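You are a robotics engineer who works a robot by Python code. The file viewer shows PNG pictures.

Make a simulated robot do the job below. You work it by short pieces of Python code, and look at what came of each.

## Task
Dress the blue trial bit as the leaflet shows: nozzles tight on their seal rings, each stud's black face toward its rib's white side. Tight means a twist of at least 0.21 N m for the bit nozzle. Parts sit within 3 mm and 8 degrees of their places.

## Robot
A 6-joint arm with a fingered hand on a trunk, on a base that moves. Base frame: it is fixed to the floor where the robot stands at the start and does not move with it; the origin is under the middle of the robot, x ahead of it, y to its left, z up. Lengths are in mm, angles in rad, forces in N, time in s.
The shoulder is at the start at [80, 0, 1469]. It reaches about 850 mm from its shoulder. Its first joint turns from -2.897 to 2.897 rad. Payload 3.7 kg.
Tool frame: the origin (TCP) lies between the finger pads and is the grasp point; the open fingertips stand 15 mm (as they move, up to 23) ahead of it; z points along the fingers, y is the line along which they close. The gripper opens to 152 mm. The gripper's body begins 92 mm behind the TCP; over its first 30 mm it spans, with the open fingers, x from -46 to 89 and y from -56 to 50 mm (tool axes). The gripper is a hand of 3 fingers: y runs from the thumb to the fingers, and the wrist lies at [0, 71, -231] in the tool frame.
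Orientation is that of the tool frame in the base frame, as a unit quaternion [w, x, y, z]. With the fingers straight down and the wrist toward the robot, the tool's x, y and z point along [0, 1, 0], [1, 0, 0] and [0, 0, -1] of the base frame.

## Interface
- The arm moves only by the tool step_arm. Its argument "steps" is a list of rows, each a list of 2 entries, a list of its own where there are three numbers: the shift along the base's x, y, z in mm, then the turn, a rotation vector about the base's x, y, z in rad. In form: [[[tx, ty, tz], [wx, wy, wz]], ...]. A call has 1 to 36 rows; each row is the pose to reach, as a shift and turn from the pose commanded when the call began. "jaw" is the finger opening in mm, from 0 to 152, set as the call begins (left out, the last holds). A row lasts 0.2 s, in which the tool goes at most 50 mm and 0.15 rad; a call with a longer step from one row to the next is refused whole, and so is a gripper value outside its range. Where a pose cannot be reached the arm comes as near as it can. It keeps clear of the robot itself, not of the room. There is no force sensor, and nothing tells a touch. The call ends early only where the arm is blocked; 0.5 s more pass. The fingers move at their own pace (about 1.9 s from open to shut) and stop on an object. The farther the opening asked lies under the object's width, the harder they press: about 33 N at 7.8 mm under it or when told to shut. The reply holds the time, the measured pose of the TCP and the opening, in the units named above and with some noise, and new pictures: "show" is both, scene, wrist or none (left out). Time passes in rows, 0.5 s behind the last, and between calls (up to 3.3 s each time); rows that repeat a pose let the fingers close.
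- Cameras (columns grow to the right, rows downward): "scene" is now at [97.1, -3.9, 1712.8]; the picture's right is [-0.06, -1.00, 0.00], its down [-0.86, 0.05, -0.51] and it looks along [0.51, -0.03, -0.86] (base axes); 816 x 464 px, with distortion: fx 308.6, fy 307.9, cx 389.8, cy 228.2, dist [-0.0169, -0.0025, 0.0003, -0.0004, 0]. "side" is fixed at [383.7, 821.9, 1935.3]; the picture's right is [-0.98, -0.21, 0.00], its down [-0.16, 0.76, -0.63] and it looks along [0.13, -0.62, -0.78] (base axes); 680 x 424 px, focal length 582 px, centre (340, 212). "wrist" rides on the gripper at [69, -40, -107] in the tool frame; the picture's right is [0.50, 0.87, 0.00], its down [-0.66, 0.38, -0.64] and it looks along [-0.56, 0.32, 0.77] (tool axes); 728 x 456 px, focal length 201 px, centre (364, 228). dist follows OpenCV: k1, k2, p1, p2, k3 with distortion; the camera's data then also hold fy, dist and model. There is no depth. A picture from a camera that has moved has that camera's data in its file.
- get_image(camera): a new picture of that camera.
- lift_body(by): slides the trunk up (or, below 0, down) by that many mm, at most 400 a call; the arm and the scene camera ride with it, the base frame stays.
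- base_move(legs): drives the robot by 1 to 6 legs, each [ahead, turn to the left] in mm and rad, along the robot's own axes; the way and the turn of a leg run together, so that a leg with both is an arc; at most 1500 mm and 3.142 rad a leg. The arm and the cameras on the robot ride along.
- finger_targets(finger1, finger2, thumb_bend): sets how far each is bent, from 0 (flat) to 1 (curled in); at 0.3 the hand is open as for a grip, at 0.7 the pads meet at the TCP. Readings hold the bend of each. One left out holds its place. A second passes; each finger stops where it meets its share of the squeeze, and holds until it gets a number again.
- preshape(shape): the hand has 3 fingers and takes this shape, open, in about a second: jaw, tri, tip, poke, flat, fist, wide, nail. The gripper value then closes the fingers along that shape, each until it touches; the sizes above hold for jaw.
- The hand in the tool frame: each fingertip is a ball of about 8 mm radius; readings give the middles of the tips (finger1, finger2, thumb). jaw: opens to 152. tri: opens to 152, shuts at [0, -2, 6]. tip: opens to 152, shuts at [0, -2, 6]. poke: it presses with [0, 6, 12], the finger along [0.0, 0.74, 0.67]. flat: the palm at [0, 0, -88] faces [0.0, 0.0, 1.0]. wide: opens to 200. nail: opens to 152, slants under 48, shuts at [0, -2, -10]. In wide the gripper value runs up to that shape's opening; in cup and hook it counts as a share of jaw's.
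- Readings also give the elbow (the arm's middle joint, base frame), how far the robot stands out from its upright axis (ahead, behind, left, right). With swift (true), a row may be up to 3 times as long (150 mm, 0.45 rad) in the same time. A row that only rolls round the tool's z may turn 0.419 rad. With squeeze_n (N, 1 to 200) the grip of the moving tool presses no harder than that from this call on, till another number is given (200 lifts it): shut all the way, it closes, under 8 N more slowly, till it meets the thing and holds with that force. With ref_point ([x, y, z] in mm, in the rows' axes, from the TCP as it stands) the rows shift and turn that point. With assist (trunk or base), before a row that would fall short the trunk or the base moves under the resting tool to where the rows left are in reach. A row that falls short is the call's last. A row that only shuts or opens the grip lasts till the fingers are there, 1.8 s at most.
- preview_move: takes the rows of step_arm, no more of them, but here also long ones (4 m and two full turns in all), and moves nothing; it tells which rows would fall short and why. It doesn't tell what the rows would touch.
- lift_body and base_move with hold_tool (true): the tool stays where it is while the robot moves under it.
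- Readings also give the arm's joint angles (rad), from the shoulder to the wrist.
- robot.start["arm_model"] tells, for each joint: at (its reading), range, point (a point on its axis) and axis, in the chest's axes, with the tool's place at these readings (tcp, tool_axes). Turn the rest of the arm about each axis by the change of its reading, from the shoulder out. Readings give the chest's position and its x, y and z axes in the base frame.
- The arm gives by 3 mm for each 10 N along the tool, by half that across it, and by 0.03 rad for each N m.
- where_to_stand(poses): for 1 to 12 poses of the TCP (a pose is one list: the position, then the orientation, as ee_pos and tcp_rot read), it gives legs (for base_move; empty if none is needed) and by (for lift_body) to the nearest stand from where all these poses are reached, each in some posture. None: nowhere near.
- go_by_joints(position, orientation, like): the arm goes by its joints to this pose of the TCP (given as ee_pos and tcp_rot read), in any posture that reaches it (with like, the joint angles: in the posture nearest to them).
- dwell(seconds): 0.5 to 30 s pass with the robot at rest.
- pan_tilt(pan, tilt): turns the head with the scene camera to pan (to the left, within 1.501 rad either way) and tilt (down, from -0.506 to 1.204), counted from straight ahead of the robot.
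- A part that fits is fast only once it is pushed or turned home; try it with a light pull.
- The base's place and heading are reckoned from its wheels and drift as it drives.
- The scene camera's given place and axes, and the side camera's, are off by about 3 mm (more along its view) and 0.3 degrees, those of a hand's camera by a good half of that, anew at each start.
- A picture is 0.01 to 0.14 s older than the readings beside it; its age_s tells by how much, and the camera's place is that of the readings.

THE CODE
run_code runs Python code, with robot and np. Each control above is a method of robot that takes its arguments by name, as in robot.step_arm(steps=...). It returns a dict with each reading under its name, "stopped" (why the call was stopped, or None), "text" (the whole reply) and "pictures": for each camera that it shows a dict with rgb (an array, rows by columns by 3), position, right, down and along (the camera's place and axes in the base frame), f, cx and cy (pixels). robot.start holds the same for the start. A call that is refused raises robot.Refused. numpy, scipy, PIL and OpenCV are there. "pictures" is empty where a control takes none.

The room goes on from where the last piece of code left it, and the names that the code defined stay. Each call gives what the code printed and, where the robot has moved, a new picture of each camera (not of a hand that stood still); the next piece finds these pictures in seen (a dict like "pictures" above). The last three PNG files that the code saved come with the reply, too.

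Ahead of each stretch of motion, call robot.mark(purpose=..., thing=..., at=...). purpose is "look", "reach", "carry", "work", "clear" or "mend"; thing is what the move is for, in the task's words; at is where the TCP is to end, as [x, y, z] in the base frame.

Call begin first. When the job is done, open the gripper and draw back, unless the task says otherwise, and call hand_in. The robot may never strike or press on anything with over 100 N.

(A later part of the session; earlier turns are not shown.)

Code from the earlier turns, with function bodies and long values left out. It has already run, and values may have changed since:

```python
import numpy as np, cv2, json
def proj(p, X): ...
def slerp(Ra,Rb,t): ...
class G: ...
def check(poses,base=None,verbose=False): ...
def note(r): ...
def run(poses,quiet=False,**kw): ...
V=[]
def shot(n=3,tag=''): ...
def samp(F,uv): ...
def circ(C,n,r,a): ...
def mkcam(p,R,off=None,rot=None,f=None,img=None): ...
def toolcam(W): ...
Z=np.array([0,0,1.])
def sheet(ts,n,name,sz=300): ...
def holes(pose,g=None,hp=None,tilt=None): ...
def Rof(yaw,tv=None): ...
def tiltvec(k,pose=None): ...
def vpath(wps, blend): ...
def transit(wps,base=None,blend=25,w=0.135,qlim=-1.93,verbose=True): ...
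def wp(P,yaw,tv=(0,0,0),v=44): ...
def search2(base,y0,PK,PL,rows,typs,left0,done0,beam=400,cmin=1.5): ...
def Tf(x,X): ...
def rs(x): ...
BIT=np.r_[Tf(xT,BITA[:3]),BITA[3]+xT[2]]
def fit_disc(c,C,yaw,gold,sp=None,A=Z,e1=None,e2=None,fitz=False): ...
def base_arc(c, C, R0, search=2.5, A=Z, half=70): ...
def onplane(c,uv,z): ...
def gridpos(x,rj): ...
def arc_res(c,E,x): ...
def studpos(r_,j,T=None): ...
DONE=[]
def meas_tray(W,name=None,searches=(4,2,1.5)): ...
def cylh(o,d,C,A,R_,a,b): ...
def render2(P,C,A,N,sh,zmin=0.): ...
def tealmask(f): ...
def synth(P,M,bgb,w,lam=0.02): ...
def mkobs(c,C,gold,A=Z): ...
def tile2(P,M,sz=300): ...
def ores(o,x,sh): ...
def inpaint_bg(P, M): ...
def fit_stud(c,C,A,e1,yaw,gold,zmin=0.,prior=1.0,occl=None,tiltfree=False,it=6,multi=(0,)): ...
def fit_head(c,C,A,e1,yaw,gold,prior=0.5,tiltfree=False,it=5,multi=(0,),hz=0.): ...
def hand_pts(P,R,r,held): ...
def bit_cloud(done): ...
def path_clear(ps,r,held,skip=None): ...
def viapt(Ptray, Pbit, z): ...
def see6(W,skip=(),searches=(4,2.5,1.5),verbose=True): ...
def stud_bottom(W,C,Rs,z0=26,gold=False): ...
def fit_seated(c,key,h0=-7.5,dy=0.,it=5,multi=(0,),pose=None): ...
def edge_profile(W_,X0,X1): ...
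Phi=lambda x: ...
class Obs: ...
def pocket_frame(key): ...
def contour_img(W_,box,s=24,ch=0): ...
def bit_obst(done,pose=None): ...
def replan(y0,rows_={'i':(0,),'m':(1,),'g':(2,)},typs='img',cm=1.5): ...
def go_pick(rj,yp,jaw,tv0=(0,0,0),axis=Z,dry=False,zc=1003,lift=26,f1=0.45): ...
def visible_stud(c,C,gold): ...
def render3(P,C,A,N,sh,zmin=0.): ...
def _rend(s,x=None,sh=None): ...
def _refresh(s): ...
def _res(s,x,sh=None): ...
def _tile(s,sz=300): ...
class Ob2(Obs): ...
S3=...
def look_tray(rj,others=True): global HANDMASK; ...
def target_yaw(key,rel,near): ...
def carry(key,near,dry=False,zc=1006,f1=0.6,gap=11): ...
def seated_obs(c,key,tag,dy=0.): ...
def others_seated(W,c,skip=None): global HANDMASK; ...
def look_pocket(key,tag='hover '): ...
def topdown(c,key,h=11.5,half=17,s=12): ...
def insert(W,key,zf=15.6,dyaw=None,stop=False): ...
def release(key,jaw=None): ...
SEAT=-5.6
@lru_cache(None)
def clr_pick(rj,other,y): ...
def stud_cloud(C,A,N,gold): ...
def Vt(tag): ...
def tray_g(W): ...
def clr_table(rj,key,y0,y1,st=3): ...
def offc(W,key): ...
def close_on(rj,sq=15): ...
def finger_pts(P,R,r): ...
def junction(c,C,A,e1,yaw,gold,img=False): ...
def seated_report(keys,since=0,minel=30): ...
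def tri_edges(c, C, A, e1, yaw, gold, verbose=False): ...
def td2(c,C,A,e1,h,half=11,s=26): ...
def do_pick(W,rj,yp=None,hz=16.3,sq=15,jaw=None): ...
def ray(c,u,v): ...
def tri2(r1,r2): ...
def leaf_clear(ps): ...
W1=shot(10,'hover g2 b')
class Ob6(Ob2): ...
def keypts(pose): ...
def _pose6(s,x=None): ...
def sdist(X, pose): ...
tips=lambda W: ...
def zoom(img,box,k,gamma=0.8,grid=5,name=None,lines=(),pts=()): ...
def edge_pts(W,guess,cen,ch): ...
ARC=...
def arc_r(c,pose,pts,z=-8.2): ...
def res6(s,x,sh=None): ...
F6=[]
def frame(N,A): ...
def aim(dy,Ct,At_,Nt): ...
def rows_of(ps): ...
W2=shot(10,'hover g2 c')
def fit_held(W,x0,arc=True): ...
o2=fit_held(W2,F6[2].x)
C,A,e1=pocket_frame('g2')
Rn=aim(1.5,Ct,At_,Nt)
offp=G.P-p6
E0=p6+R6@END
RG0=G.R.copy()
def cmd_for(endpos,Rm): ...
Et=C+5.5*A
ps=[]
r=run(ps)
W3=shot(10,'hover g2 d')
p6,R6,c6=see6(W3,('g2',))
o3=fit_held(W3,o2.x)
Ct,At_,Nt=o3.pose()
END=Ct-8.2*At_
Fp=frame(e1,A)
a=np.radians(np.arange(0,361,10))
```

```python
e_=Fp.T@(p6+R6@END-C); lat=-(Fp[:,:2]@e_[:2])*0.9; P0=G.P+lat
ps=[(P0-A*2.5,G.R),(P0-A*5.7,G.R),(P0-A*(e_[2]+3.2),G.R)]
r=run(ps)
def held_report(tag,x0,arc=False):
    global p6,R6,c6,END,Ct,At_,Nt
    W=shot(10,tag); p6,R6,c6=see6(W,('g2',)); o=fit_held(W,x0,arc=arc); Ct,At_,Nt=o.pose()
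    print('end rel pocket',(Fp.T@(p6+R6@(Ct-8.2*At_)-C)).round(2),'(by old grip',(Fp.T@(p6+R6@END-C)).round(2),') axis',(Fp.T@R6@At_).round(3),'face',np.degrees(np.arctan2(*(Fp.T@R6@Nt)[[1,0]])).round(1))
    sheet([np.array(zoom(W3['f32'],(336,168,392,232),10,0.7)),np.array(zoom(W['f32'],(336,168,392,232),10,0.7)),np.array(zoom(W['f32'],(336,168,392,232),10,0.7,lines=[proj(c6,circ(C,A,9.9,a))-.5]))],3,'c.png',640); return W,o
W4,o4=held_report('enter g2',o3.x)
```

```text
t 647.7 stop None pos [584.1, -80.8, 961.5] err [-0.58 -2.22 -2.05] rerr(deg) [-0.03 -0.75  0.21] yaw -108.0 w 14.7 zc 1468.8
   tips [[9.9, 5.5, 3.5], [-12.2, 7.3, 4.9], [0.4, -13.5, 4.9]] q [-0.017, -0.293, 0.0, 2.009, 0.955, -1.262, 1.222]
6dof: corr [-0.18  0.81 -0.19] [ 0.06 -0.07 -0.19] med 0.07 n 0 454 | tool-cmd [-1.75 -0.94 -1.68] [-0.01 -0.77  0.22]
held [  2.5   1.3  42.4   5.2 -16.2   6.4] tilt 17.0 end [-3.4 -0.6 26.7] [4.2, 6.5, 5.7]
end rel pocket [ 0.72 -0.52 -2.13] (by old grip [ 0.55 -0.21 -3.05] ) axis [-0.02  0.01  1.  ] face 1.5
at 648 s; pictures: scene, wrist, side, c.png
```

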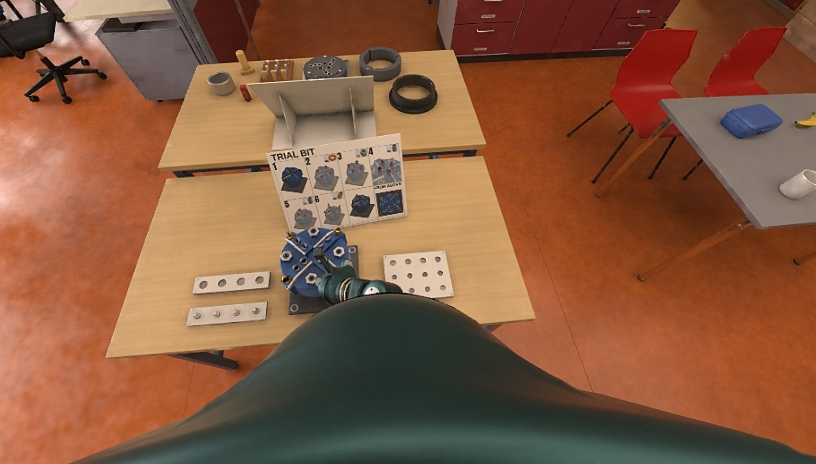

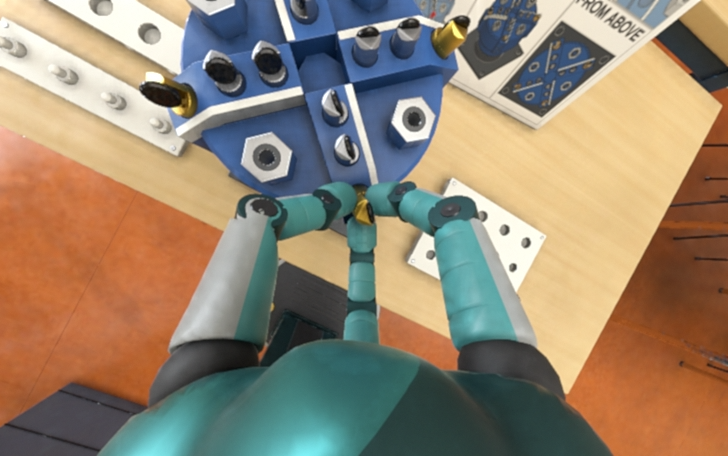

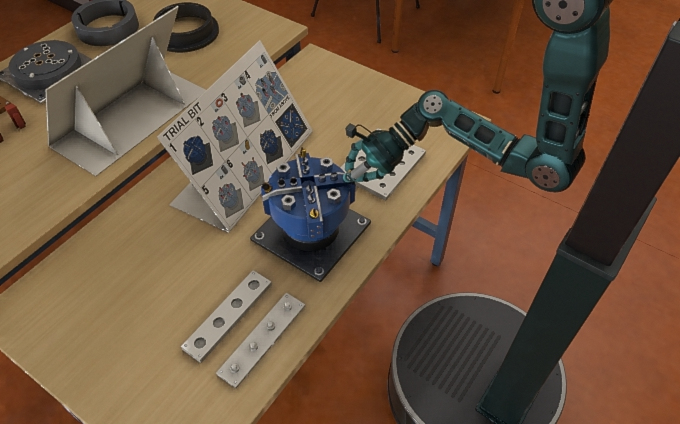

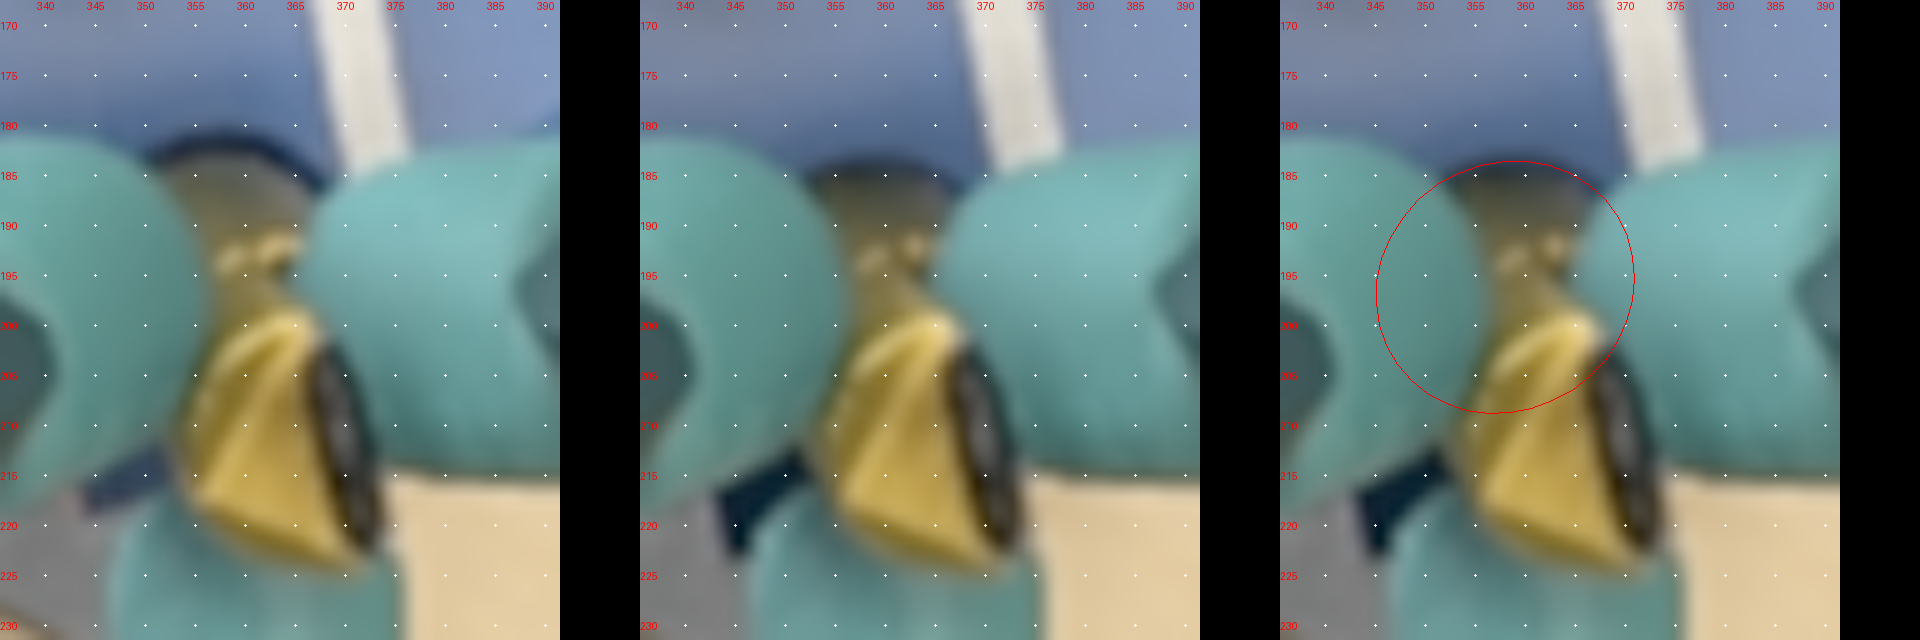

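```python
P0=G.P-0.35*e1
ps=[(P0-A*2.6,G.R),(P0-A*5.0,G.R)]; print(path_clear([(p+(p6-G.P),R6) for p,R in ps],20,False))
r=run(ps)
W5,o5=held_report('deep g2',o3.x)
```

```text
[4, 2]
t 648.6 stop None pos [586.6, -78.6, 958.1] err [ 0.1  -1.17 -0.92] rerr(deg) [-0.12 -0.83  0.44] yaw -107.7 w 14.7 zc 1468.8
   tips [[9.9, 5.5, 3.5], [-12.2, 7.3, 4.9], [0.4, -13.5, 4.9]] q [-0.031, -0.291, 0.0, 1.993, 0.953, -1.241, 1.218]
6dof: corr [-0.37 -0.62 -0.58] [-0.   -0.11 -0.28] med 0.07 n 0 458 | tool-cmd [-1.52 -0.88 -1.34] [-0.04 -0.87  0.13]
held [  1.9   2.1  43.4   1.3 -17.9   7.1] tilt 17.9 end [-4.6  1.6 27.2] [4.2, 5.7, 6.4]
end rel pocket [ 1.45 -2.44 -7.54] (by old grip [ 0.29  0.17 -7.83] ) axis [-0.05  0.08  1.  ] face 1.9
at 649 s; pictures: scene, wrist, side, c.png
```

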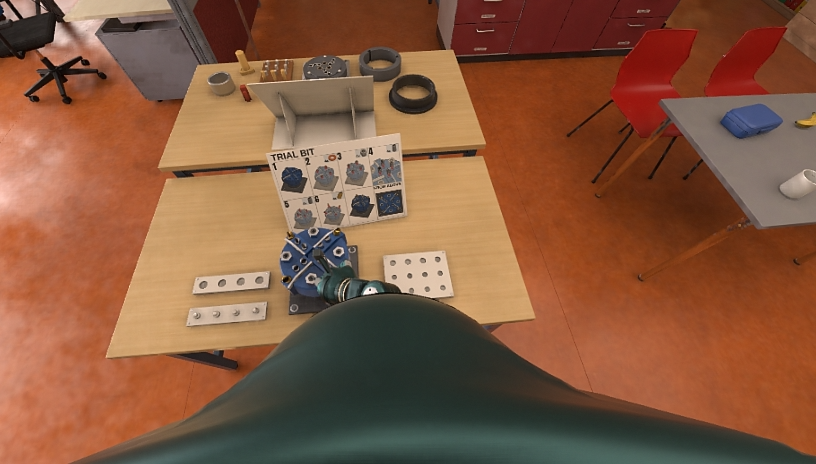

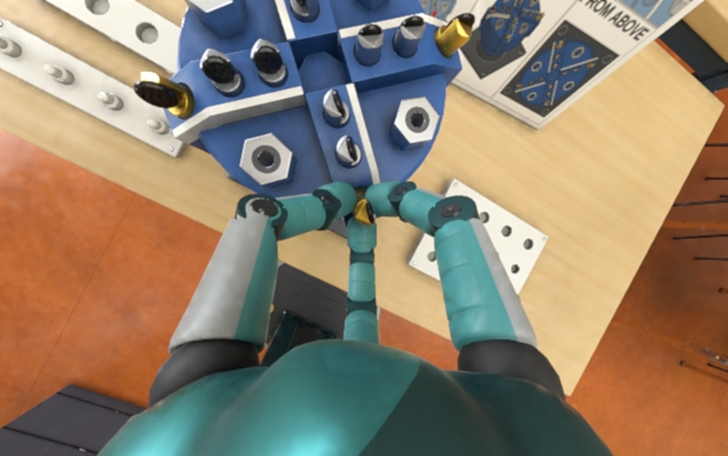

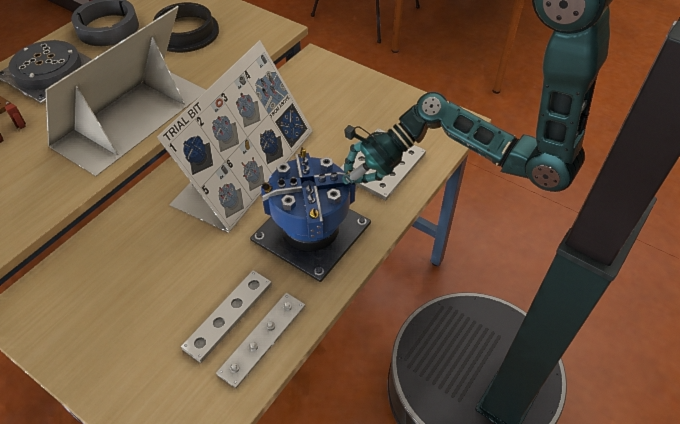

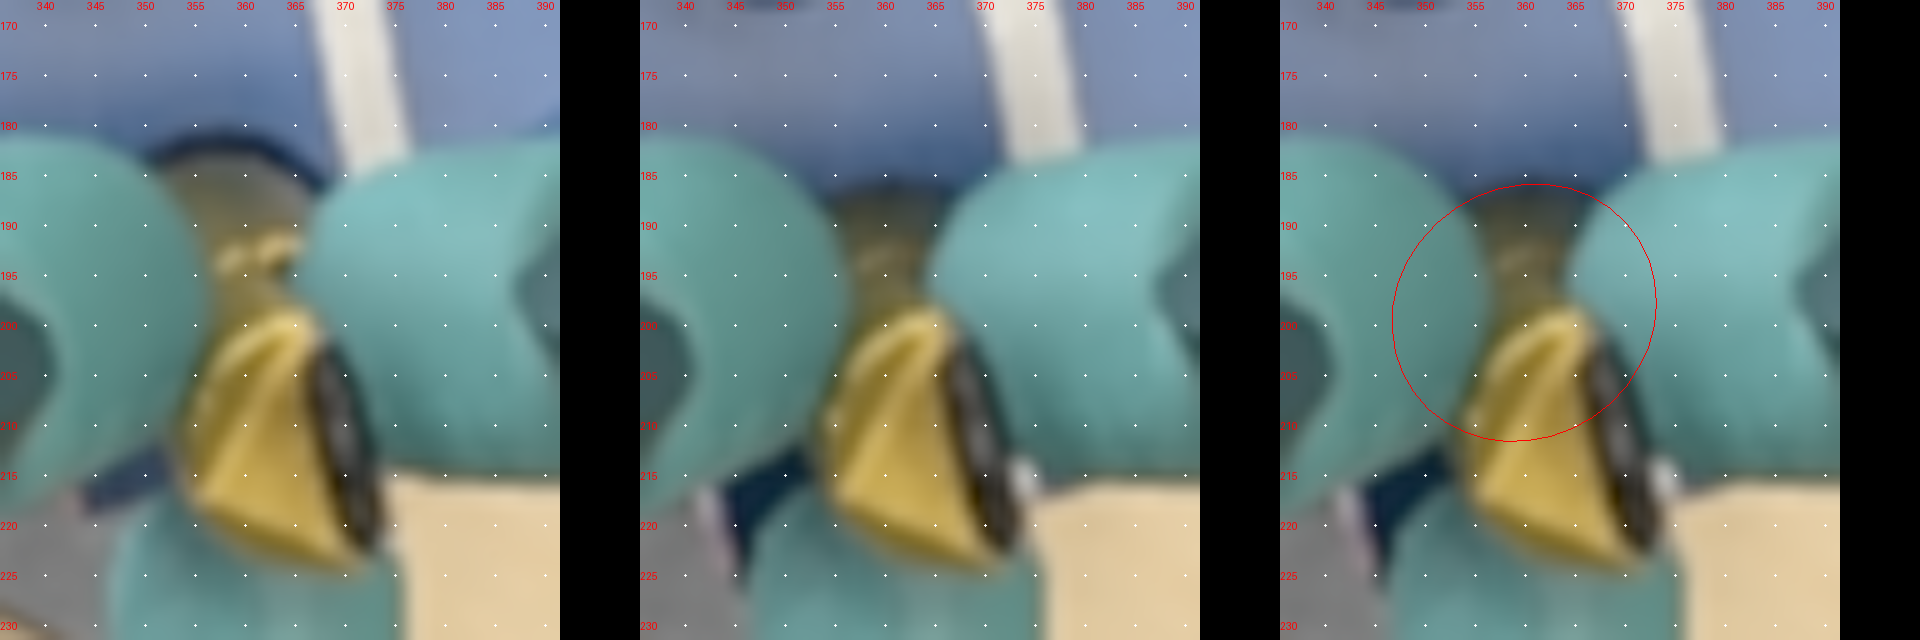

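```python
Wr=release('g2',jaw=25)
c6=mkcam(*Wr['p6'],img=Wr['f32'])
def edges_report(c,keys,y0=-2):
    for k in keys:
        Ck,Ak,ek=pocket_frame(k); gd=k[0]=='g'; v=c['position']-Ck-15*Ak; print(k,'az %.0f el %.0f d %.0f'%(np.degrees(np.arctan2(v@np.cross(Ak,ek),v@ek)),np.degrees(np.arcsin(v@Ak/np.linalg.norm(v))),np.linalg.norm(v)),end=' ')
        try: print('tri',[(float(x[0]),x[1],x[3]) for x in tri_edges(c,Ck+SEAT*Ak,Ak,ek,y0,gd)],'junction',np.round(junction(c,Ck+SEAT*Ak,Ak,ek,y0,gd),2))
        except Exception as e: print(e)
edges_report(c6,['g2','m2','i2','i3','m3','g3'])
```

```text
t 649.9 stop None pos [586.2, -77.3, 957.9] err [-0.3   0.13 -1.12] rerr(deg) [ 0.04 -0.77  0.35] yaw -107.8 w 25.8 zc 1468.8
   tips [[16.9, 10.7, 7.2], [-17.2, 10.2, 4.2], [0.5, -20.2, 6.0]] q [-0.031, -0.291, 0.0, 1.99, 0.956, -1.241, 1.215]
6dof: corr [-2.22  1.33  0.12] [-0.01  0.08 -0.24] med 0.07 n 0 451 | tool-cmd [-2.    0.33 -1.46] [-0.02 -0.79  0.19]
pocket in tool [-0.69  0.75 20.26]
SEATED g2 face err 5.1 +-2.5 off [-0.7  1.2  2.1] rms 1.42 [824. 596. 333. 196.  61.   0.  74. 177. 346.]
g2 az 109 el 63 d 135 tri [(6.5, 30, 12), (6.5, 47, 12)] junction [ 4.8   0.12 64.77]
m2 az -120 el 72 d 131 tri [(-2.0, 70, 12), (-3.0, 56, 12)] junction [-2.05  0.1  76.65]
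i2 az -108 el 62 d 141 tri [(-2.0, 96, 12), (0.8, 48, 12)] junction [ 3.43  0.07 63.65]
i3 az 152 el 49 d 165 tri [(-7.8, 41, 12), (-2.0, 36, 12)] junction [-5.32  0.05 43.61]
m3 az 141 el 45 d 176 tri [(-6.5, 53, 12), (-9.0, 28, 12)] junction [-5.41  0.03 44.04]
g3 az 120 el 20 d 202 tri [(-2.8, 10, 12), (0.2, 48, 12)] junction [-0.35  0.41 28.1 ]
at 650 s; pictures: scene, wrist, side, b.png
```

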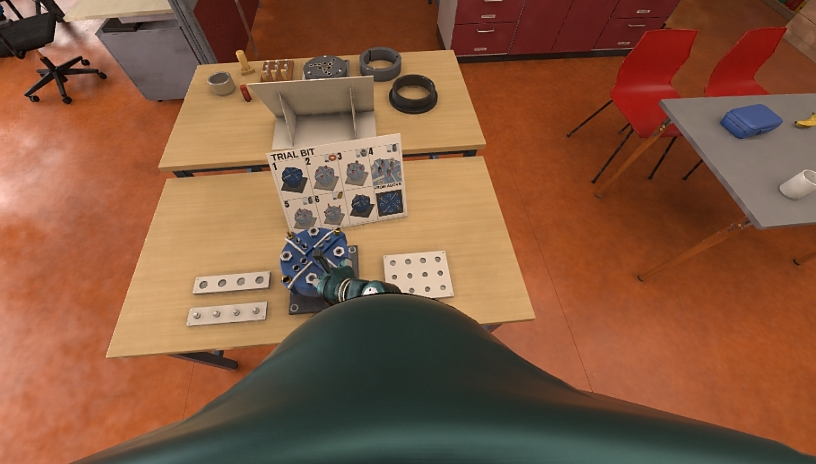

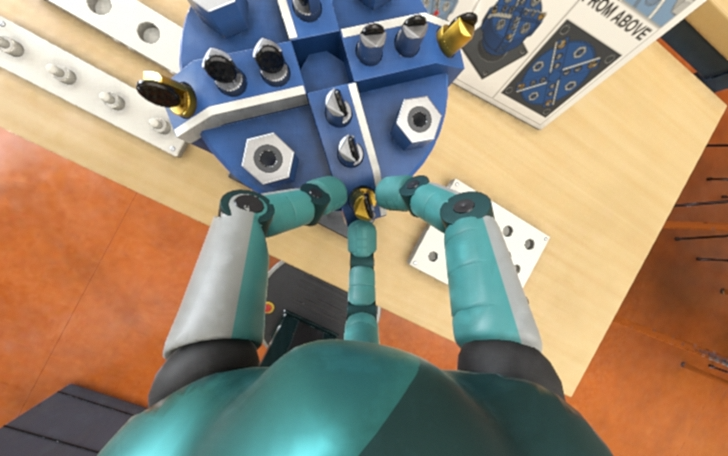

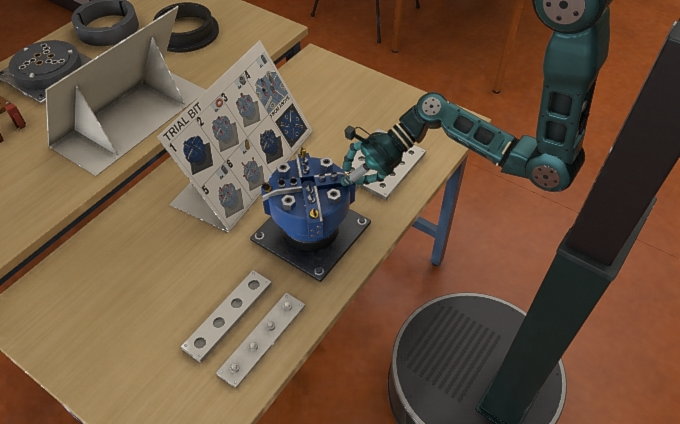

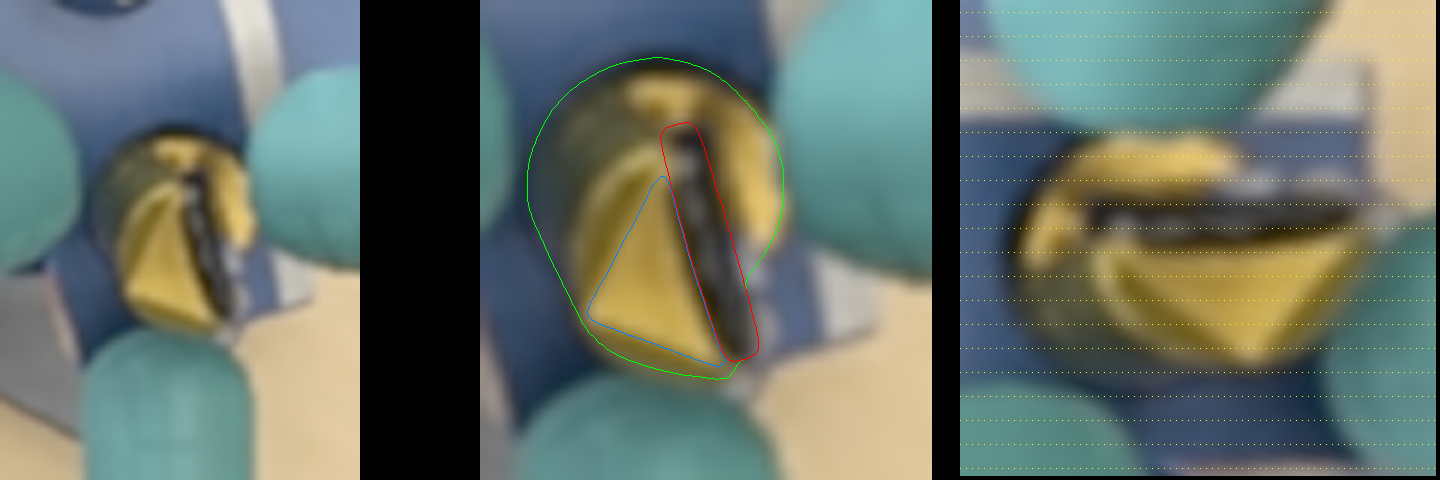

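```python
def table(keys,first=0):
    for key in keys:
        C_,A_,e_=pocket_frame(key); gd=key[0]=='g'; i0=[i for i,W in enumerate(V) if W['tag'].startswith('released '+key)][-1]; print(key)
        for W in V[max(i0,first):]:
            if 'p6' not in W: continue
            c=mkcam(*W['p6'],img=W['f32']); ht=S3['g' if gd else 's'][7]+SEAT; v=c['position']-C_-ht*A_; d=np.linalg.norm(v); v/=d; az=np.degrees(np.arctan2(v@np.cross(A_,e_),v@e_)); el=np.degrees(np.arcsin(v@A_))
            if v@e_>0.2 or el<28: continue
            u=proj(c,C_+ht*A_+np.linspace(-5,5,5)[:,None]*np.cross(A_,e_)-2*e_)
            if u.min()<5 or u[:,0].max()>722 or u[:,1].max()>450 or samp(tealmask(W['f32']).astype(np.float32),u).max()>0.5: continue
            j=junction(c,C_+SEAT*A_,A_,e_,0,gd); t=tri_edges(c,C_+SEAT*A_,A_,e_,float(np.clip(j[0],-6,6)),gd)
            if j[1]<0.3: print('    %-14s az %4.0f el %2.0f d %3.0f  junction %5.1f (sd %.2f)  tri %5.1f %5.1f (%d %d)'%(W['tag'],az,el,d,j[0],j[1],t[0][0],t[1][0],t[0][1],t[1][1]))
table(DONE)
```

```text
i2
    hover i1       az  -47 el 77 d 129  junction   2.1 (sd 0.30)  tri   6.1   3.1 (59 33)
    deep i1        az  -47 el 74 d 111  junction   8.9 (sd 0.22)  tri   7.8  -2.0 (74 18)
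    hover i0       az   80 el 43 d 190  junction  -5.6 (sd 0.14)  tri   3.1 -12.9 (12 9)
    deep i0        az   80 el 37 d 176  junction  -8.3 (sd 0.11)  tri  -6.0  -8.8 (8 7)
    released i0    az   79 el 37 d 177  junction  -8.7 (sd 0.07)  tri  -8.8   5.0 (8 6)
    hover m1       az   64 el 74 d 132  junction   2.6 (sd 0.26)  tri   2.6   1.6 (54 67)
    hover g1       az -178 el 56 d 164  junction   2.6 (sd 0.05)  tri   4.4   2.6 (34 60)
    hover g2       az  -79 el 69 d 149  junction   7.9 (sd 0.14)  tri   5.0  10.5 (100 32)
    hover g2 b     az  -79 el 69 d 149  junction   7.8 (sd 0.16)  tri   5.0  10.5 (101 32)
    hover g2 c     az  -80 el 68 d 149  junction   7.2 (sd 0.13)  tri   6.0  10.0 (103 29)
    hover g2 d     az -106 el 62 d 154  junction   4.1 (sd 0.09)  tri   3.1   3.3 (83 43)
    enter g2       az -106 el 62 d 145  junction   5.3 (sd 0.09)  tri   3.1   5.3 (79 46)
    deep g2        az -107 el 62 d 140  junction   3.8 (sd 0.07)  tri   3.8   2.8 (91 49)
    released g2    az -108 el 62 d 140  junction   3.3 (sd 0.07)  tri   2.3   3.3 (90 48)
i1
    deep i0        az  152 el 42 d 160  junction  -2.2 (sd 0.21)  tri   0.8  10.3 (26 17)
    hover m1       az   90 el 70 d 136  junction   4.1 (sd 0.28)  tri   1.4   4.1 (28 67)
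i3
    deep m3        az -126 el 48 d 143  junction  -6.9 (sd 0.08)  tri -10.2 -11.5 (48 22)
    released m3    az -126 el 48 d 144  junction  -7.1 (sd 0.06)  tri  -8.8 -10.5 (44 21)
    hover g2       az  166 el 57 d 164  junction  -6.5 (sd 0.03)  tri  -9.5  -1.5 (27 52)
    hover g2 b     az  166 el 57 d 164  junction  -6.4 (sd 0.03)  tri  -9.5  -1.5 (27 51)
    hover g2 c     az  166 el 57 d 165  junction  -5.1 (sd 0.03)  tri  -7.4  -1.1 (31 50)
    hover g2 d     az  153 el 50 d 177  junction  -5.7 (sd 0.04)  tri  -9.4  -1.2 (40 35)
    enter g2       az  153 el 49 d 169  junction  -5.7 (sd 0.04)  tri  -8.5   0.3 (39 35)
    deep g2        az  152 el 49 d 165  junction  -5.8 (sd 0.06)  tri  -7.5  -0.3 (44 33)
    released g2    az  152 el 49 d 165  junction  -5.2 (sd 0.05)  tri  -7.2  -1.9 (43 34)
i0
    released i0    az -110 el 54 d 132  junction   0.2 (sd 0.17)  tri  -7.8  -4.3 (32 17)
    deep m0        az -132 el 49 d 142  junction   1.0 (sd 0.06)  tri   3.7  -1.0 (17 22)
    released m0    az -133 el 49 d 142  junction  -0.9 (sd 0.06)  tri   3.6   3.6 (17 27)
    hover m3       az  141 el 42 d 190  junction   1.1 (sd 0.14)  tri   1.1  13.1 (18 38)
    deep m3        az  140 el 37 d 177  junction   3.1 (sd 0.12)  tri   7.4  10.4 (10 45)
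    released m3    az  140 el 37 d 177  junction   1.1 (sd 0.11)  tri  -1.9  10.8 (17 41)
    hover m1       az  116 el 74 d 132  junction   1.5 (sd 0.11)  tri   1.5  -0.2 (59 26)
    deep m1        az  118 el 71 d 114  junction   1.1 (sd 0.08)  tri   1.1 -12.9 (64 20)
    released m1    az  118 el 70 d 114  junction   1.3 (sd 0.12)  tri   1.3   1.3 (66 27)
    released m1 b  az  118 el 70 d 114  junction   1.4 (sd 0.12)  tri   1.4   1.4 (65 26)
    hover g3       az -166 el 30 d 202  junction   3.6 (sd 0.22)  tri  -6.4  -9.7 (16 19)
m0
    released m0    az -147 el 55 d 131  junction  -3.8 (sd 0.06)  tri  -7.3   3.0 (26 19)
    hover m1       az  105 el 64 d 142  junction  -3.6 (sd 0.12)  tri  -3.6  -3.6 (66 21)
    deep m1        az  106 el 60 d 125  junction  -4.1 (sd 0.08)  tri  -3.4  -1.4 (72 13)
    released m1    az  106 el 59 d 125  junction  -4.2 (sd 0.15)  tri  -4.2  -3.2 (72 21)
    released m1 b  az  106 el 59 d 125  junction  -4.2 (sd 0.14)  tri  -4.2  -3.2 (72 21)
    hover g3       az -175 el 30 d 198  junction  -3.6 (sd 0.24)  tri -10.1 -10.8 (25 19)
    hover g0       az -113 el 30 d 171  junction  -6.9 (sd 0.11)  tri   5.8 -20.0 (11 12)
m3
    released m3    az -138 el 54 d 131  junction  -6.7 (sd 0.06)  tri  -2.2 -11.2 (29 45)
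    hover m2       az -173 el 53 d 160  junction  -5.2 (sd 0.03)  tri  -1.7  -4.2 (22 55)
    deep m2        az -172 el 49 d 141  junction  -5.9 (sd 0.04)  tri  -5.9  -4.4 (26 59)
    released m2    az -172 el 49 d 140  junction  -6.3 (sd 0.03)  tri  -7.0  -4.2 (23 63)
    hover g2       az  151 el 55 d 170  junction  -6.8 (sd 0.02)  tri  -8.0  -2.5 (41 40)
    hover g2 b     az  151 el 55 d 170  junction  -6.9 (sd 0.02)  tri  -8.0  -1.8 (40 39)
    hover g2 c     az  151 el 54 d 171  junction  -5.0 (sd 0.04)  tri  -6.8  -0.8 (43 37)
    hover g2 d     az  142 el 47 d 187  junction  -6.3 (sd 0.06)  tri  -7.8  -6.0 (51 24)
    enter g2       az  142 el 46 d 179  junction  -6.2 (sd 0.06)  tri  -8.8  -0.5 (54 24)
    deep g2        az  141 el 45 d 175  junction  -6.0 (sd 0.06)  tri  -7.5  -8.0 (59 25)
    released g2    az  141 el 45 d 175  junction  -5.4 (sd 0.03)  tri  -5.4 -11.7 (54 26)
m1
    released m1 b  az   89 el 55 d 131  junction   7.4 (sd 0.20)  tri  -0.5   7.0 (13 43)
m2
    hover g2       az  -68 el 79 d 141  junction   1.0 (sd 0.28)  tri  -1.3  -2.8 (61 40)
    hover g2 b     az  -68 el 79 d 141  junction   1.0 (sd 0.27)  tri  -1.2  -2.7 (61 39)
    hover g2 c     az  -70 el 78 d 142  junction   1.3 (sd 0.24)  tri   2.3  -1.9 (63 41)
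    hover g2 d     az -116 el 71 d 144  junction  -1.8 (sd 0.11)  tri  -3.8  -1.8 (55 51)
    enter g2       az -116 el 72 d 135  junction  -2.1 (sd 0.10)  tri  -3.9  -2.1 (62 55)
    deep g2        az -118 el 72 d 130  junction  -2.6 (sd 0.10)  tri  -2.6  -1.6 (65 62)
    released g2    az -120 el 72 d 130  junction  -2.1 (sd 0.10)  tri  -2.1  -3.1 (70 56)
g1
g3
    hover g2 c     az  121 el 29 d 191  junction  -4.3 (sd 0.06)  tri  -7.1  -0.1 (43 59)
g0
    released g0    az -139 el 54 d 129  junction  -4.7 (sd 0.09)  tri  -6.2  -4.7 (61 14)
g2
    released g2    az  109 el 62 d 132  junction   4.7 (sd 0.12)  tri   9.0   4.7 (34 46)
at 650 s; pictures: none, as the robot has not moved
```

```python
p6,R6=Wr['p6']; C,A,e1=pocket_frame('g2'); side=offc(Wr,'g2'); print('side',side)
def retreat(Pe,tilt_back):
    Rv=Rof(G_yaw_end,np.zeros(3)); Re=slerp(G.R,Rv,tilt_back)
    P0=G.P+G.R@np.array([2.0,1.2,0]); P1=P0+A*34
    pts=[G.P+(P0-G.P)*0.7+A*5,P0+A*20]; Rs=[G.R,G.R]
    # quadratic blend from the axis into the rise
    B0,B1,B2=P0+A*20,P0+A*60,np.array(Pe,float)
    for t in (0.25,0.48,0.66,0.82,0.94,1.0):
        pts.append((1-t)**2*B0+2*t*(1-t)*B1+t*t*B2); Rs.append(slerp(G.R,Re,max(0,(t-0.12)/0.88)))
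    return list(zip(pts,Rs))
G_yaw_end=-105
for Pe,tb in [((575,-100,1110),0.3),((575,-100,1110),0.5),((560,-105,1120),0.6),((600,-95,1120),0.2)]:
    ps=retreat(Pe,tb); pv=robot.preview_move(steps=rows_of(ps)); print(Pe,tb,pv['text'].splitlines()[0][:110])
    print('   clear',path_clear([(p+(p6-G.P),R) for p,R in ps],20,False),'steps',[int(np.linalg.norm(b[0]-a_[0])) for a_,b in zip([(G.P,G.R)]+ps,ps)],'margin %.2f'%check(ps))
    cc=mkcam(*ps[-1]); print('   cam',cc['position'].round(0),{k:proj(cc,pocket_frame(k)[0]+15*pocket_frame(k)[1])[0].round(0).tolist() for k in ('g0','g1','g2','g3')})
```

```text
side [-0.72 -0.15 -0.53]
(575, -100, 1110) 0.3 every row is in reach
   clear [2, 4, 14, 34, 58, 82, 99, 99] steps [5, 15, 22, 27, 25, 25, 21, 11] margin 0.09
   cam [ 599.  -84. 1237.] {'g0': [291.0, -1.0], 'g1': [239.0, 118.0], 'g2': [339.0, 179.0], 'g3': [395.0, 80.0]}
(575, -100, 1110) 0.5 would fall short: row 8 (row 8: joint 5 at its end (1 is at the shoulder); short by 4.0 mm and 0.0 rad; no cle
   clear [2, 4, 14, 34, 59, 83, 99, 99] steps [5, 15, 22, 27, 25, 25, 21, 11] margin -0.03
   cam [ 615.  -84. 1233.] {'g0': [291.0, -49.0], 'g1': [237.0, 95.0], 'g2': [342.0, 164.0], 'g3': [405.0, 56.0]}
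(560, -105, 1120) 0.6 would fall short: row 7, 8 (row 7: joint 5 at its end (1 is at the shoulder); short by 13.0 mm and 0.035 rad; 
   clear [2, 4, 15, 37, 64, 91, 99, 99] steps [5, 15, 23, 29, 27, 28, 23, 12] margin -0.13
   cam [ 607.  -89. 1241.] {'g0': [289.0, -95.0], 'g1': [234.0, 67.0], 'g2': [342.0, 142.0], 'g3': [409.0, 27.0]}
(600, -95, 1120) 0.2 every row is in reach
   clear [2, 4, 14, 32, 56, 81, 99, 99] steps [5, 15, 23, 28, 27, 29, 24, 13] margin 0.15
   cam [ 617.  -79. 1249.] {'g0': [295.0, 50.0], 'g1': [247.0, 152.0], 'g2': [340.0, 204.0], 'g3': [389.0, 116.0]}
at 650 s; pictures: scene, wrist, side
```

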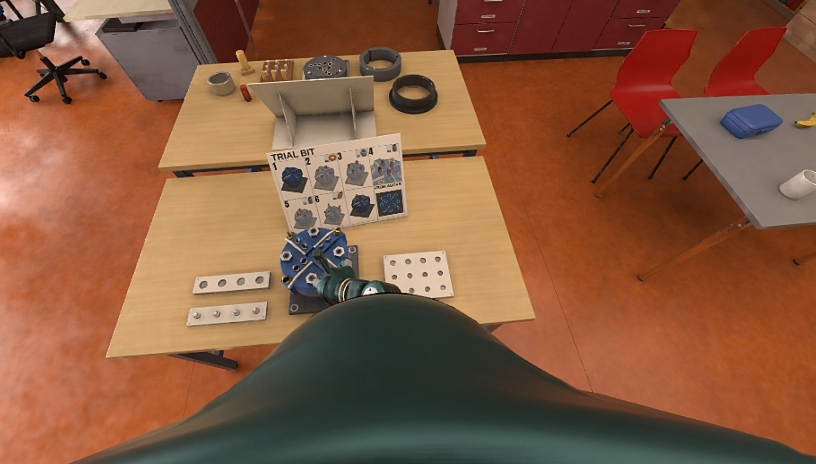

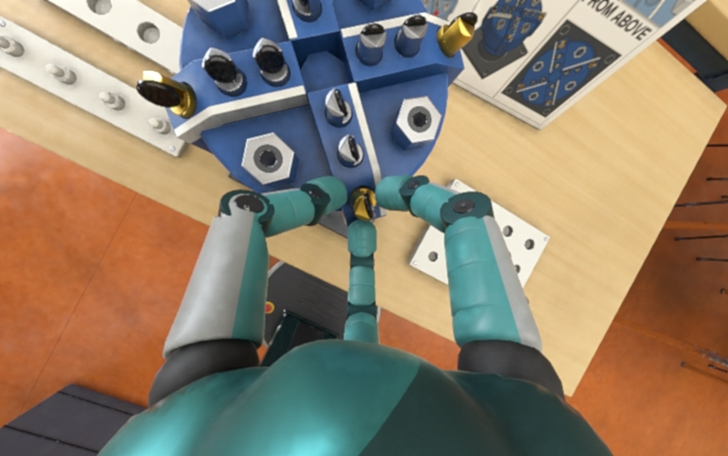

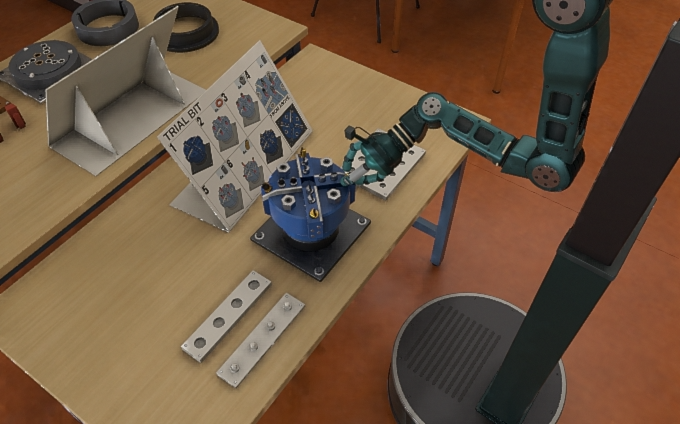

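```python
def retreat(Pe,tilt_back,ts=(0.3,0.58,0.8,0.94,1.0)):
    Rv=Rof(G_yaw_end,np.zeros(3)); Re=slerp(G.R,Rv,tilt_back)
    P0=G.P+G.R@np.array([1.5,0.9,0]); pts=[G.P+(P0-G.P)*0.7+A*5,P0+A*20]; Rs=[G.R,G.R]
    B0,B1,B2=P0+A*20,P0+A*50,np.array(Pe,float)
    for t in ts:
        pts.append((1-t)**2*B0+2*t*(1-t)*B1+t*t*B2); Rs.append(slerp(G.R,Re,max(0,(t-0.12)/0.88)))
    return list(zip(pts,Rs))
for Pe,tb in [((545,-85,1035),0.25),((535,-80,1040),0.3),((550,-60,1040),0.2),((530,-70,1030),0.35)]:
    ps=retreat(Pe,tb); pv=robot.preview_move(steps=rows_of(ps)); print(Pe,tb,pv['text'].splitlines()[0][:110])
    print('   clear',path_clear([(p+(p6-G.P),R) for p,R in ps],20,False),'steps',[int(np.linalg.norm(b[0]-a_[0])) for a_,b in zip([(G.P,G.R)]+ps,ps)],'margin %.2f'%check(ps))
    cc=mkcam(*ps[-1]); v=cc['position']-C-15*A; print('   az %.0f el %.0f d %.0f'%(np.degrees(np.arctan2(v@np.cross(A,e1),v@e1)),np.degrees(np.arcsin(v@A/np.linalg.norm(v))),np.linalg.norm(v)),{k:proj(cc,pocket_frame(k)[0]+15*pocket_frame(k)[1])[0].round(0).tolist() for k in ('g0','g1','g2','g3')})
```

```text
(545, -85, 1035) 0.25 every row is in reach
   clear [2, 4, 14, 30, 47, 60, 68] steps [5, 15, 18, 18, 15, 10, 4] margin 0.22
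   az 106 el 69 d 211 {'g0': [290.0, -118.0], 'g1': [215.0, 64.0], 'g2': [357.0, 155.0], 'g3': [436.0, 14.0]}
(535, -80, 1040) 0.3 every row is in reach
   clear [2, 4, 15, 32, 51, 66, 76] steps [5, 15, 19, 20, 18, 12, 5] margin 0.18
   az 111 el 69 d 216 {'g0': [299.0, -144.0], 'g1': [223.0, 49.0], 'g2': [364.0, 143.0], 'g3': [446.0, -2.0]}
(550, -60, 1040) 0.2 every row is in reach
   clear [2, 4, 14, 30, 47, 62, 70] steps [5, 15, 18, 19, 17, 12, 5] margin 0.19
   az 117 el 64 d 219 {'g0': [323.0, -74.0], 'g1': [250.0, 86.0], 'g2': [379.0, 168.0], 'g3': [453.0, 38.0]}
(530, -70, 1030) 0.35 every row is in reach
   clear [2, 4, 15, 32, 48, 61, 69] steps [5, 15, 18, 19, 17, 12, 5] margin 0.20
   az 118 el 68 d 206 {'g0': [313.0, -196.0], 'g1': [228.0, 30.0], 'g2': [377.0, 135.0], 'g3': [471.0, -26.0]}
at 650 s; pictures: scene, wrist, side
```

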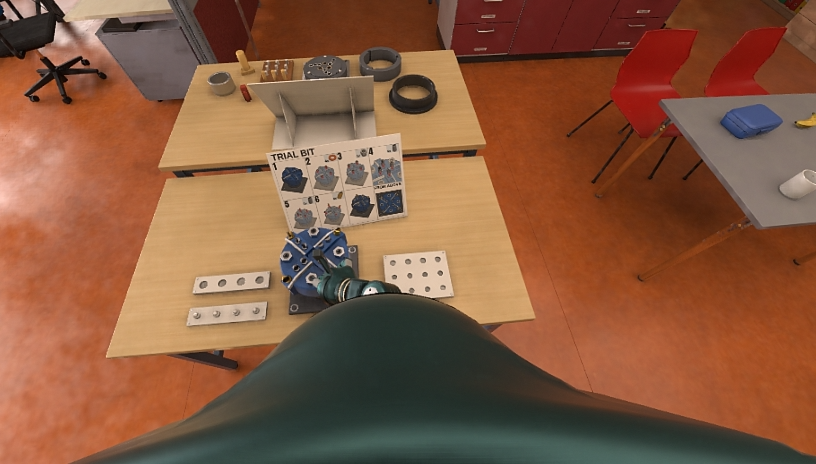

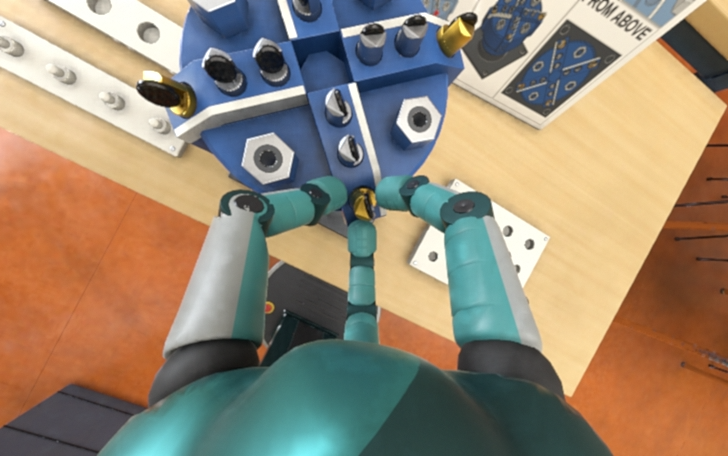

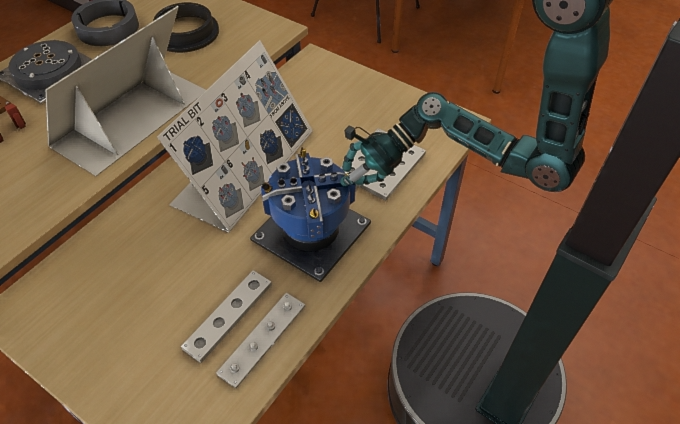

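```python
ps=retreat((584,-76,1118),0.22,ts=(0.25,0.47,0.66,0.82,0.94,1.0))
cc=mkcam(*ps[-1]); print({k:proj(cc,pocket_frame(k)[0]+15*pocket_frame(k)[1])[0].round(0).tolist() for k in ('g0','g1','g2','g3')})
t_=robot.preview_move(steps=rows_of(ps))['text'].splitlines()[0]; cl=path_clear([(p+(p6-G.P),R) for p,R in ps],20,False); print(t_,cl,[int(np.linalg.norm(b[0]-a_[0])) for a_,b in zip([(G.P,G.R)]+ps,ps)])
assert t_.startswith('every') and min(cl)>=2
robot.mark(purpose='clear',thing='gold stud',at=[round(float(x)) for x in ps[-1][0]])
r=run(ps)
WF=shot(12,'final'); pF,RF,cF=see6(WF,())
zoom(WF['f32'],(230,0,470,230),5,0.75,grid=0,name='c.png')
```

```text
{'g0': [312.0, 34.0], 'g1': [262.0, 139.0], 'g2': [354.0, 193.0], 'g3': [406.0, 103.0]}
every row is in reach [2, 4, 13, 29, 52, 78, 99, 99] [5, 15, 19, 25, 28, 29, 24, 13]
t 651.9 stop None pos [584.7, -76.9, 1117.5] err [ 0.7 -0.9 -0.5] rerr(deg) [-0.05 -0.65  0.24] yaw -107.8 w 25.9 zc 1468.8
   tips [[17.4, 10.2, 6.6], [-17.3, 10.1, 6.7], [0.5, -20.2, 6.0]] q [-0.065, -0.007, 0.0, 2.475, 0.874, -1.826, 1.913]
6dof: corr [0.1  1.05 1.3 ] [-0.05  0.01 -0.19] med 0.06 n 0 332 | tool-cmd [-1.2   0.67  0.01] [-0.03 -0.6  -0.02]
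at 652 s; pictures: scene, wrist, side, c.png
```

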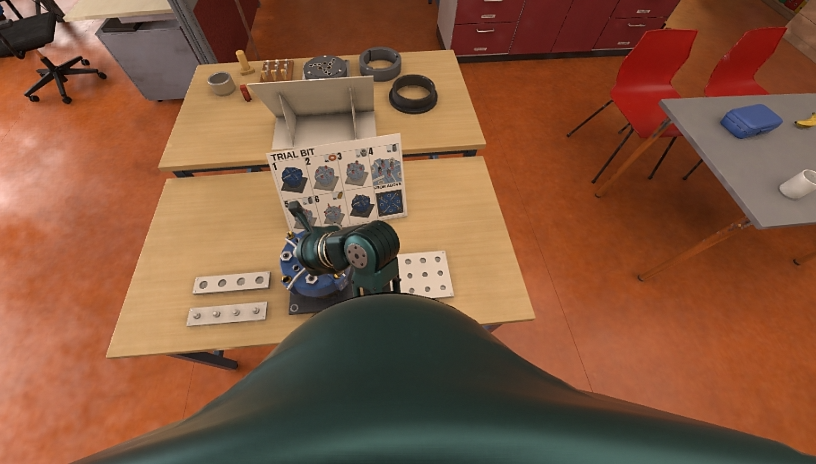

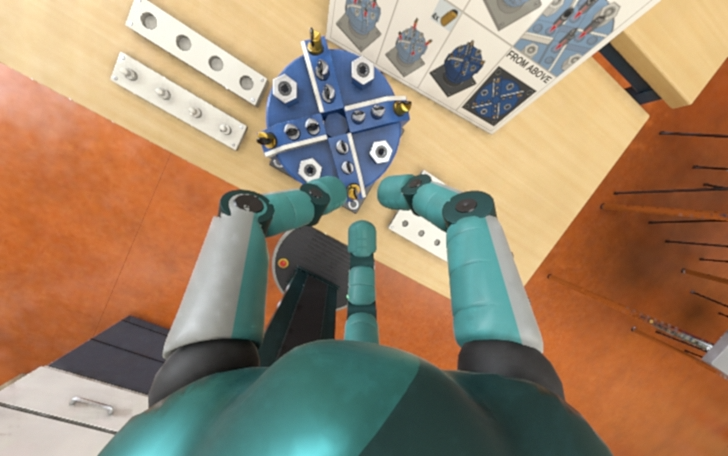

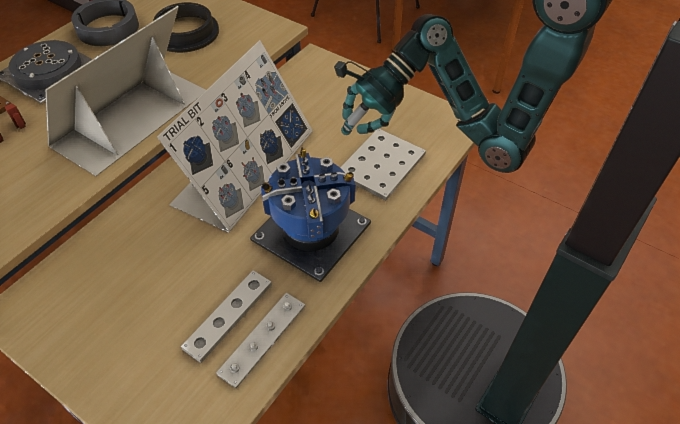

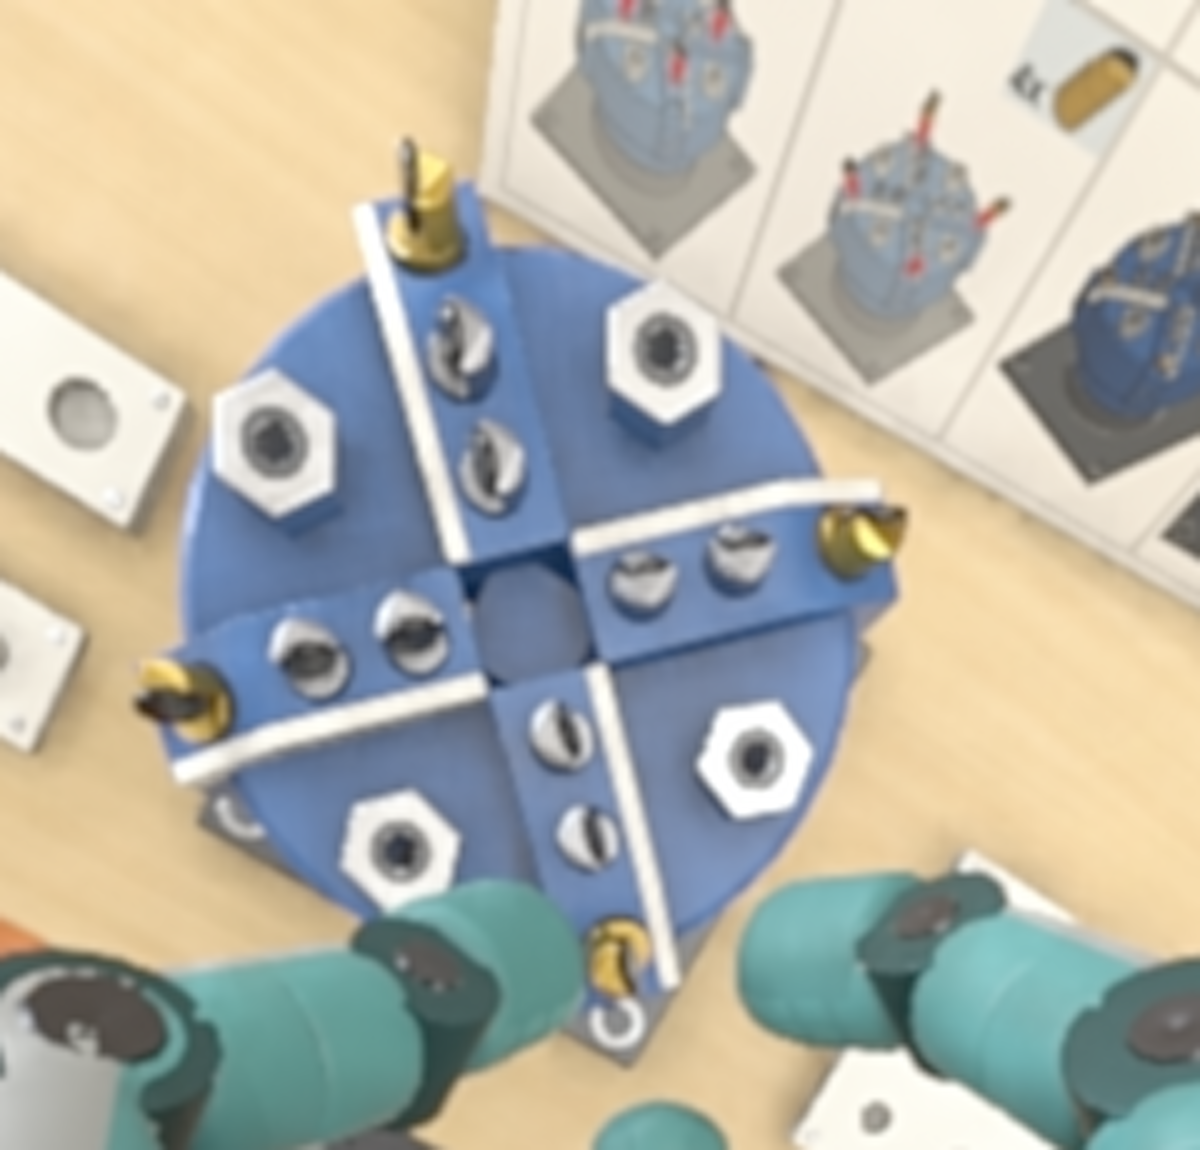

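```python
ts=[]
for k in ['i0','m0','g0','i1','m1','g1','i2','m2','g2','i3','m3','g3']:
    o=seated_obs(cF,k,'final'); print(k,'face %.1f +-%.1f'%(o.x[2],o.sig),'off',o.x[[0,1,3]].round(1),'rms %.2f'%o.rms); ts.append(o.tile(300))
sheet(ts,6,'a.png',300)
SDs=[robot.get_image(camera='side')['pictures']['side'] for _ in range(12)]; SD=np.mean([s['rgb'].astype(np.float32) for s in SDs],0); sd={k:v for k,v in SDs[-1].items() if k!='rgb'}
H=holes(BIT); print({k:(proj(sd,H[k][0]+19.5*Z)[0]).round(1).tolist() for k in H if k[0]=='b'})
zoom(SD,(255,140,365,235),12,0.7,grid=10,name='d.png')
sheet([topdown(cF,k,h=17.9,s=14) for k in ['g0','g1','g2','g3']],4,'b.png',476)
```

```text
i0 face -0.1 +-3.7 off [-0.   0.7  0.6] rms 0.49
m0 face -5.6 +-4.6 off [-0.1  0.1 -0.3] rms 0.69
g0 face -8.0 +-3.6 off [ 0.   0.  -1.1] rms 0.86
i1 face 4.2 +-4.6 off [-0.  -0.   0.1] rms 0.60
m1 face 4.3 +-3.5 off [ 0.  -0.1  0.5] rms 0.45
g1 face -2.4 +-3.0 off [ 0.6  0.1 -0.8] rms 0.81
i2 face 0.9 +-3.3 off [-0.1 -0.2  0.1] rms 0.40
m2 face -3.1 +-3.4 off [-0.4 -0.5  0.5] rms 0.48
g2 face 3.4 +-4.2 off [ 0.1  0.2 -0.5] rms 0.91
i3 face -6.4 +-5.9 off [-0.6  0.1  0.1] rms 0.83
m3 face -5.4 +-5.6 off [-0.9  0.1  0.1] rms 0.68
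g3 face -7.7 +-4.2 off [-0.   0.  -0.4] rms 1.19
{'b0': [273.4, 195.9], 'b1': [318.5, 189.3], 'b2': [311.2, 157.5], 'b3': [268.2, 163.5]}
at 652 s; pictures: a.png, d.png, b.png
```

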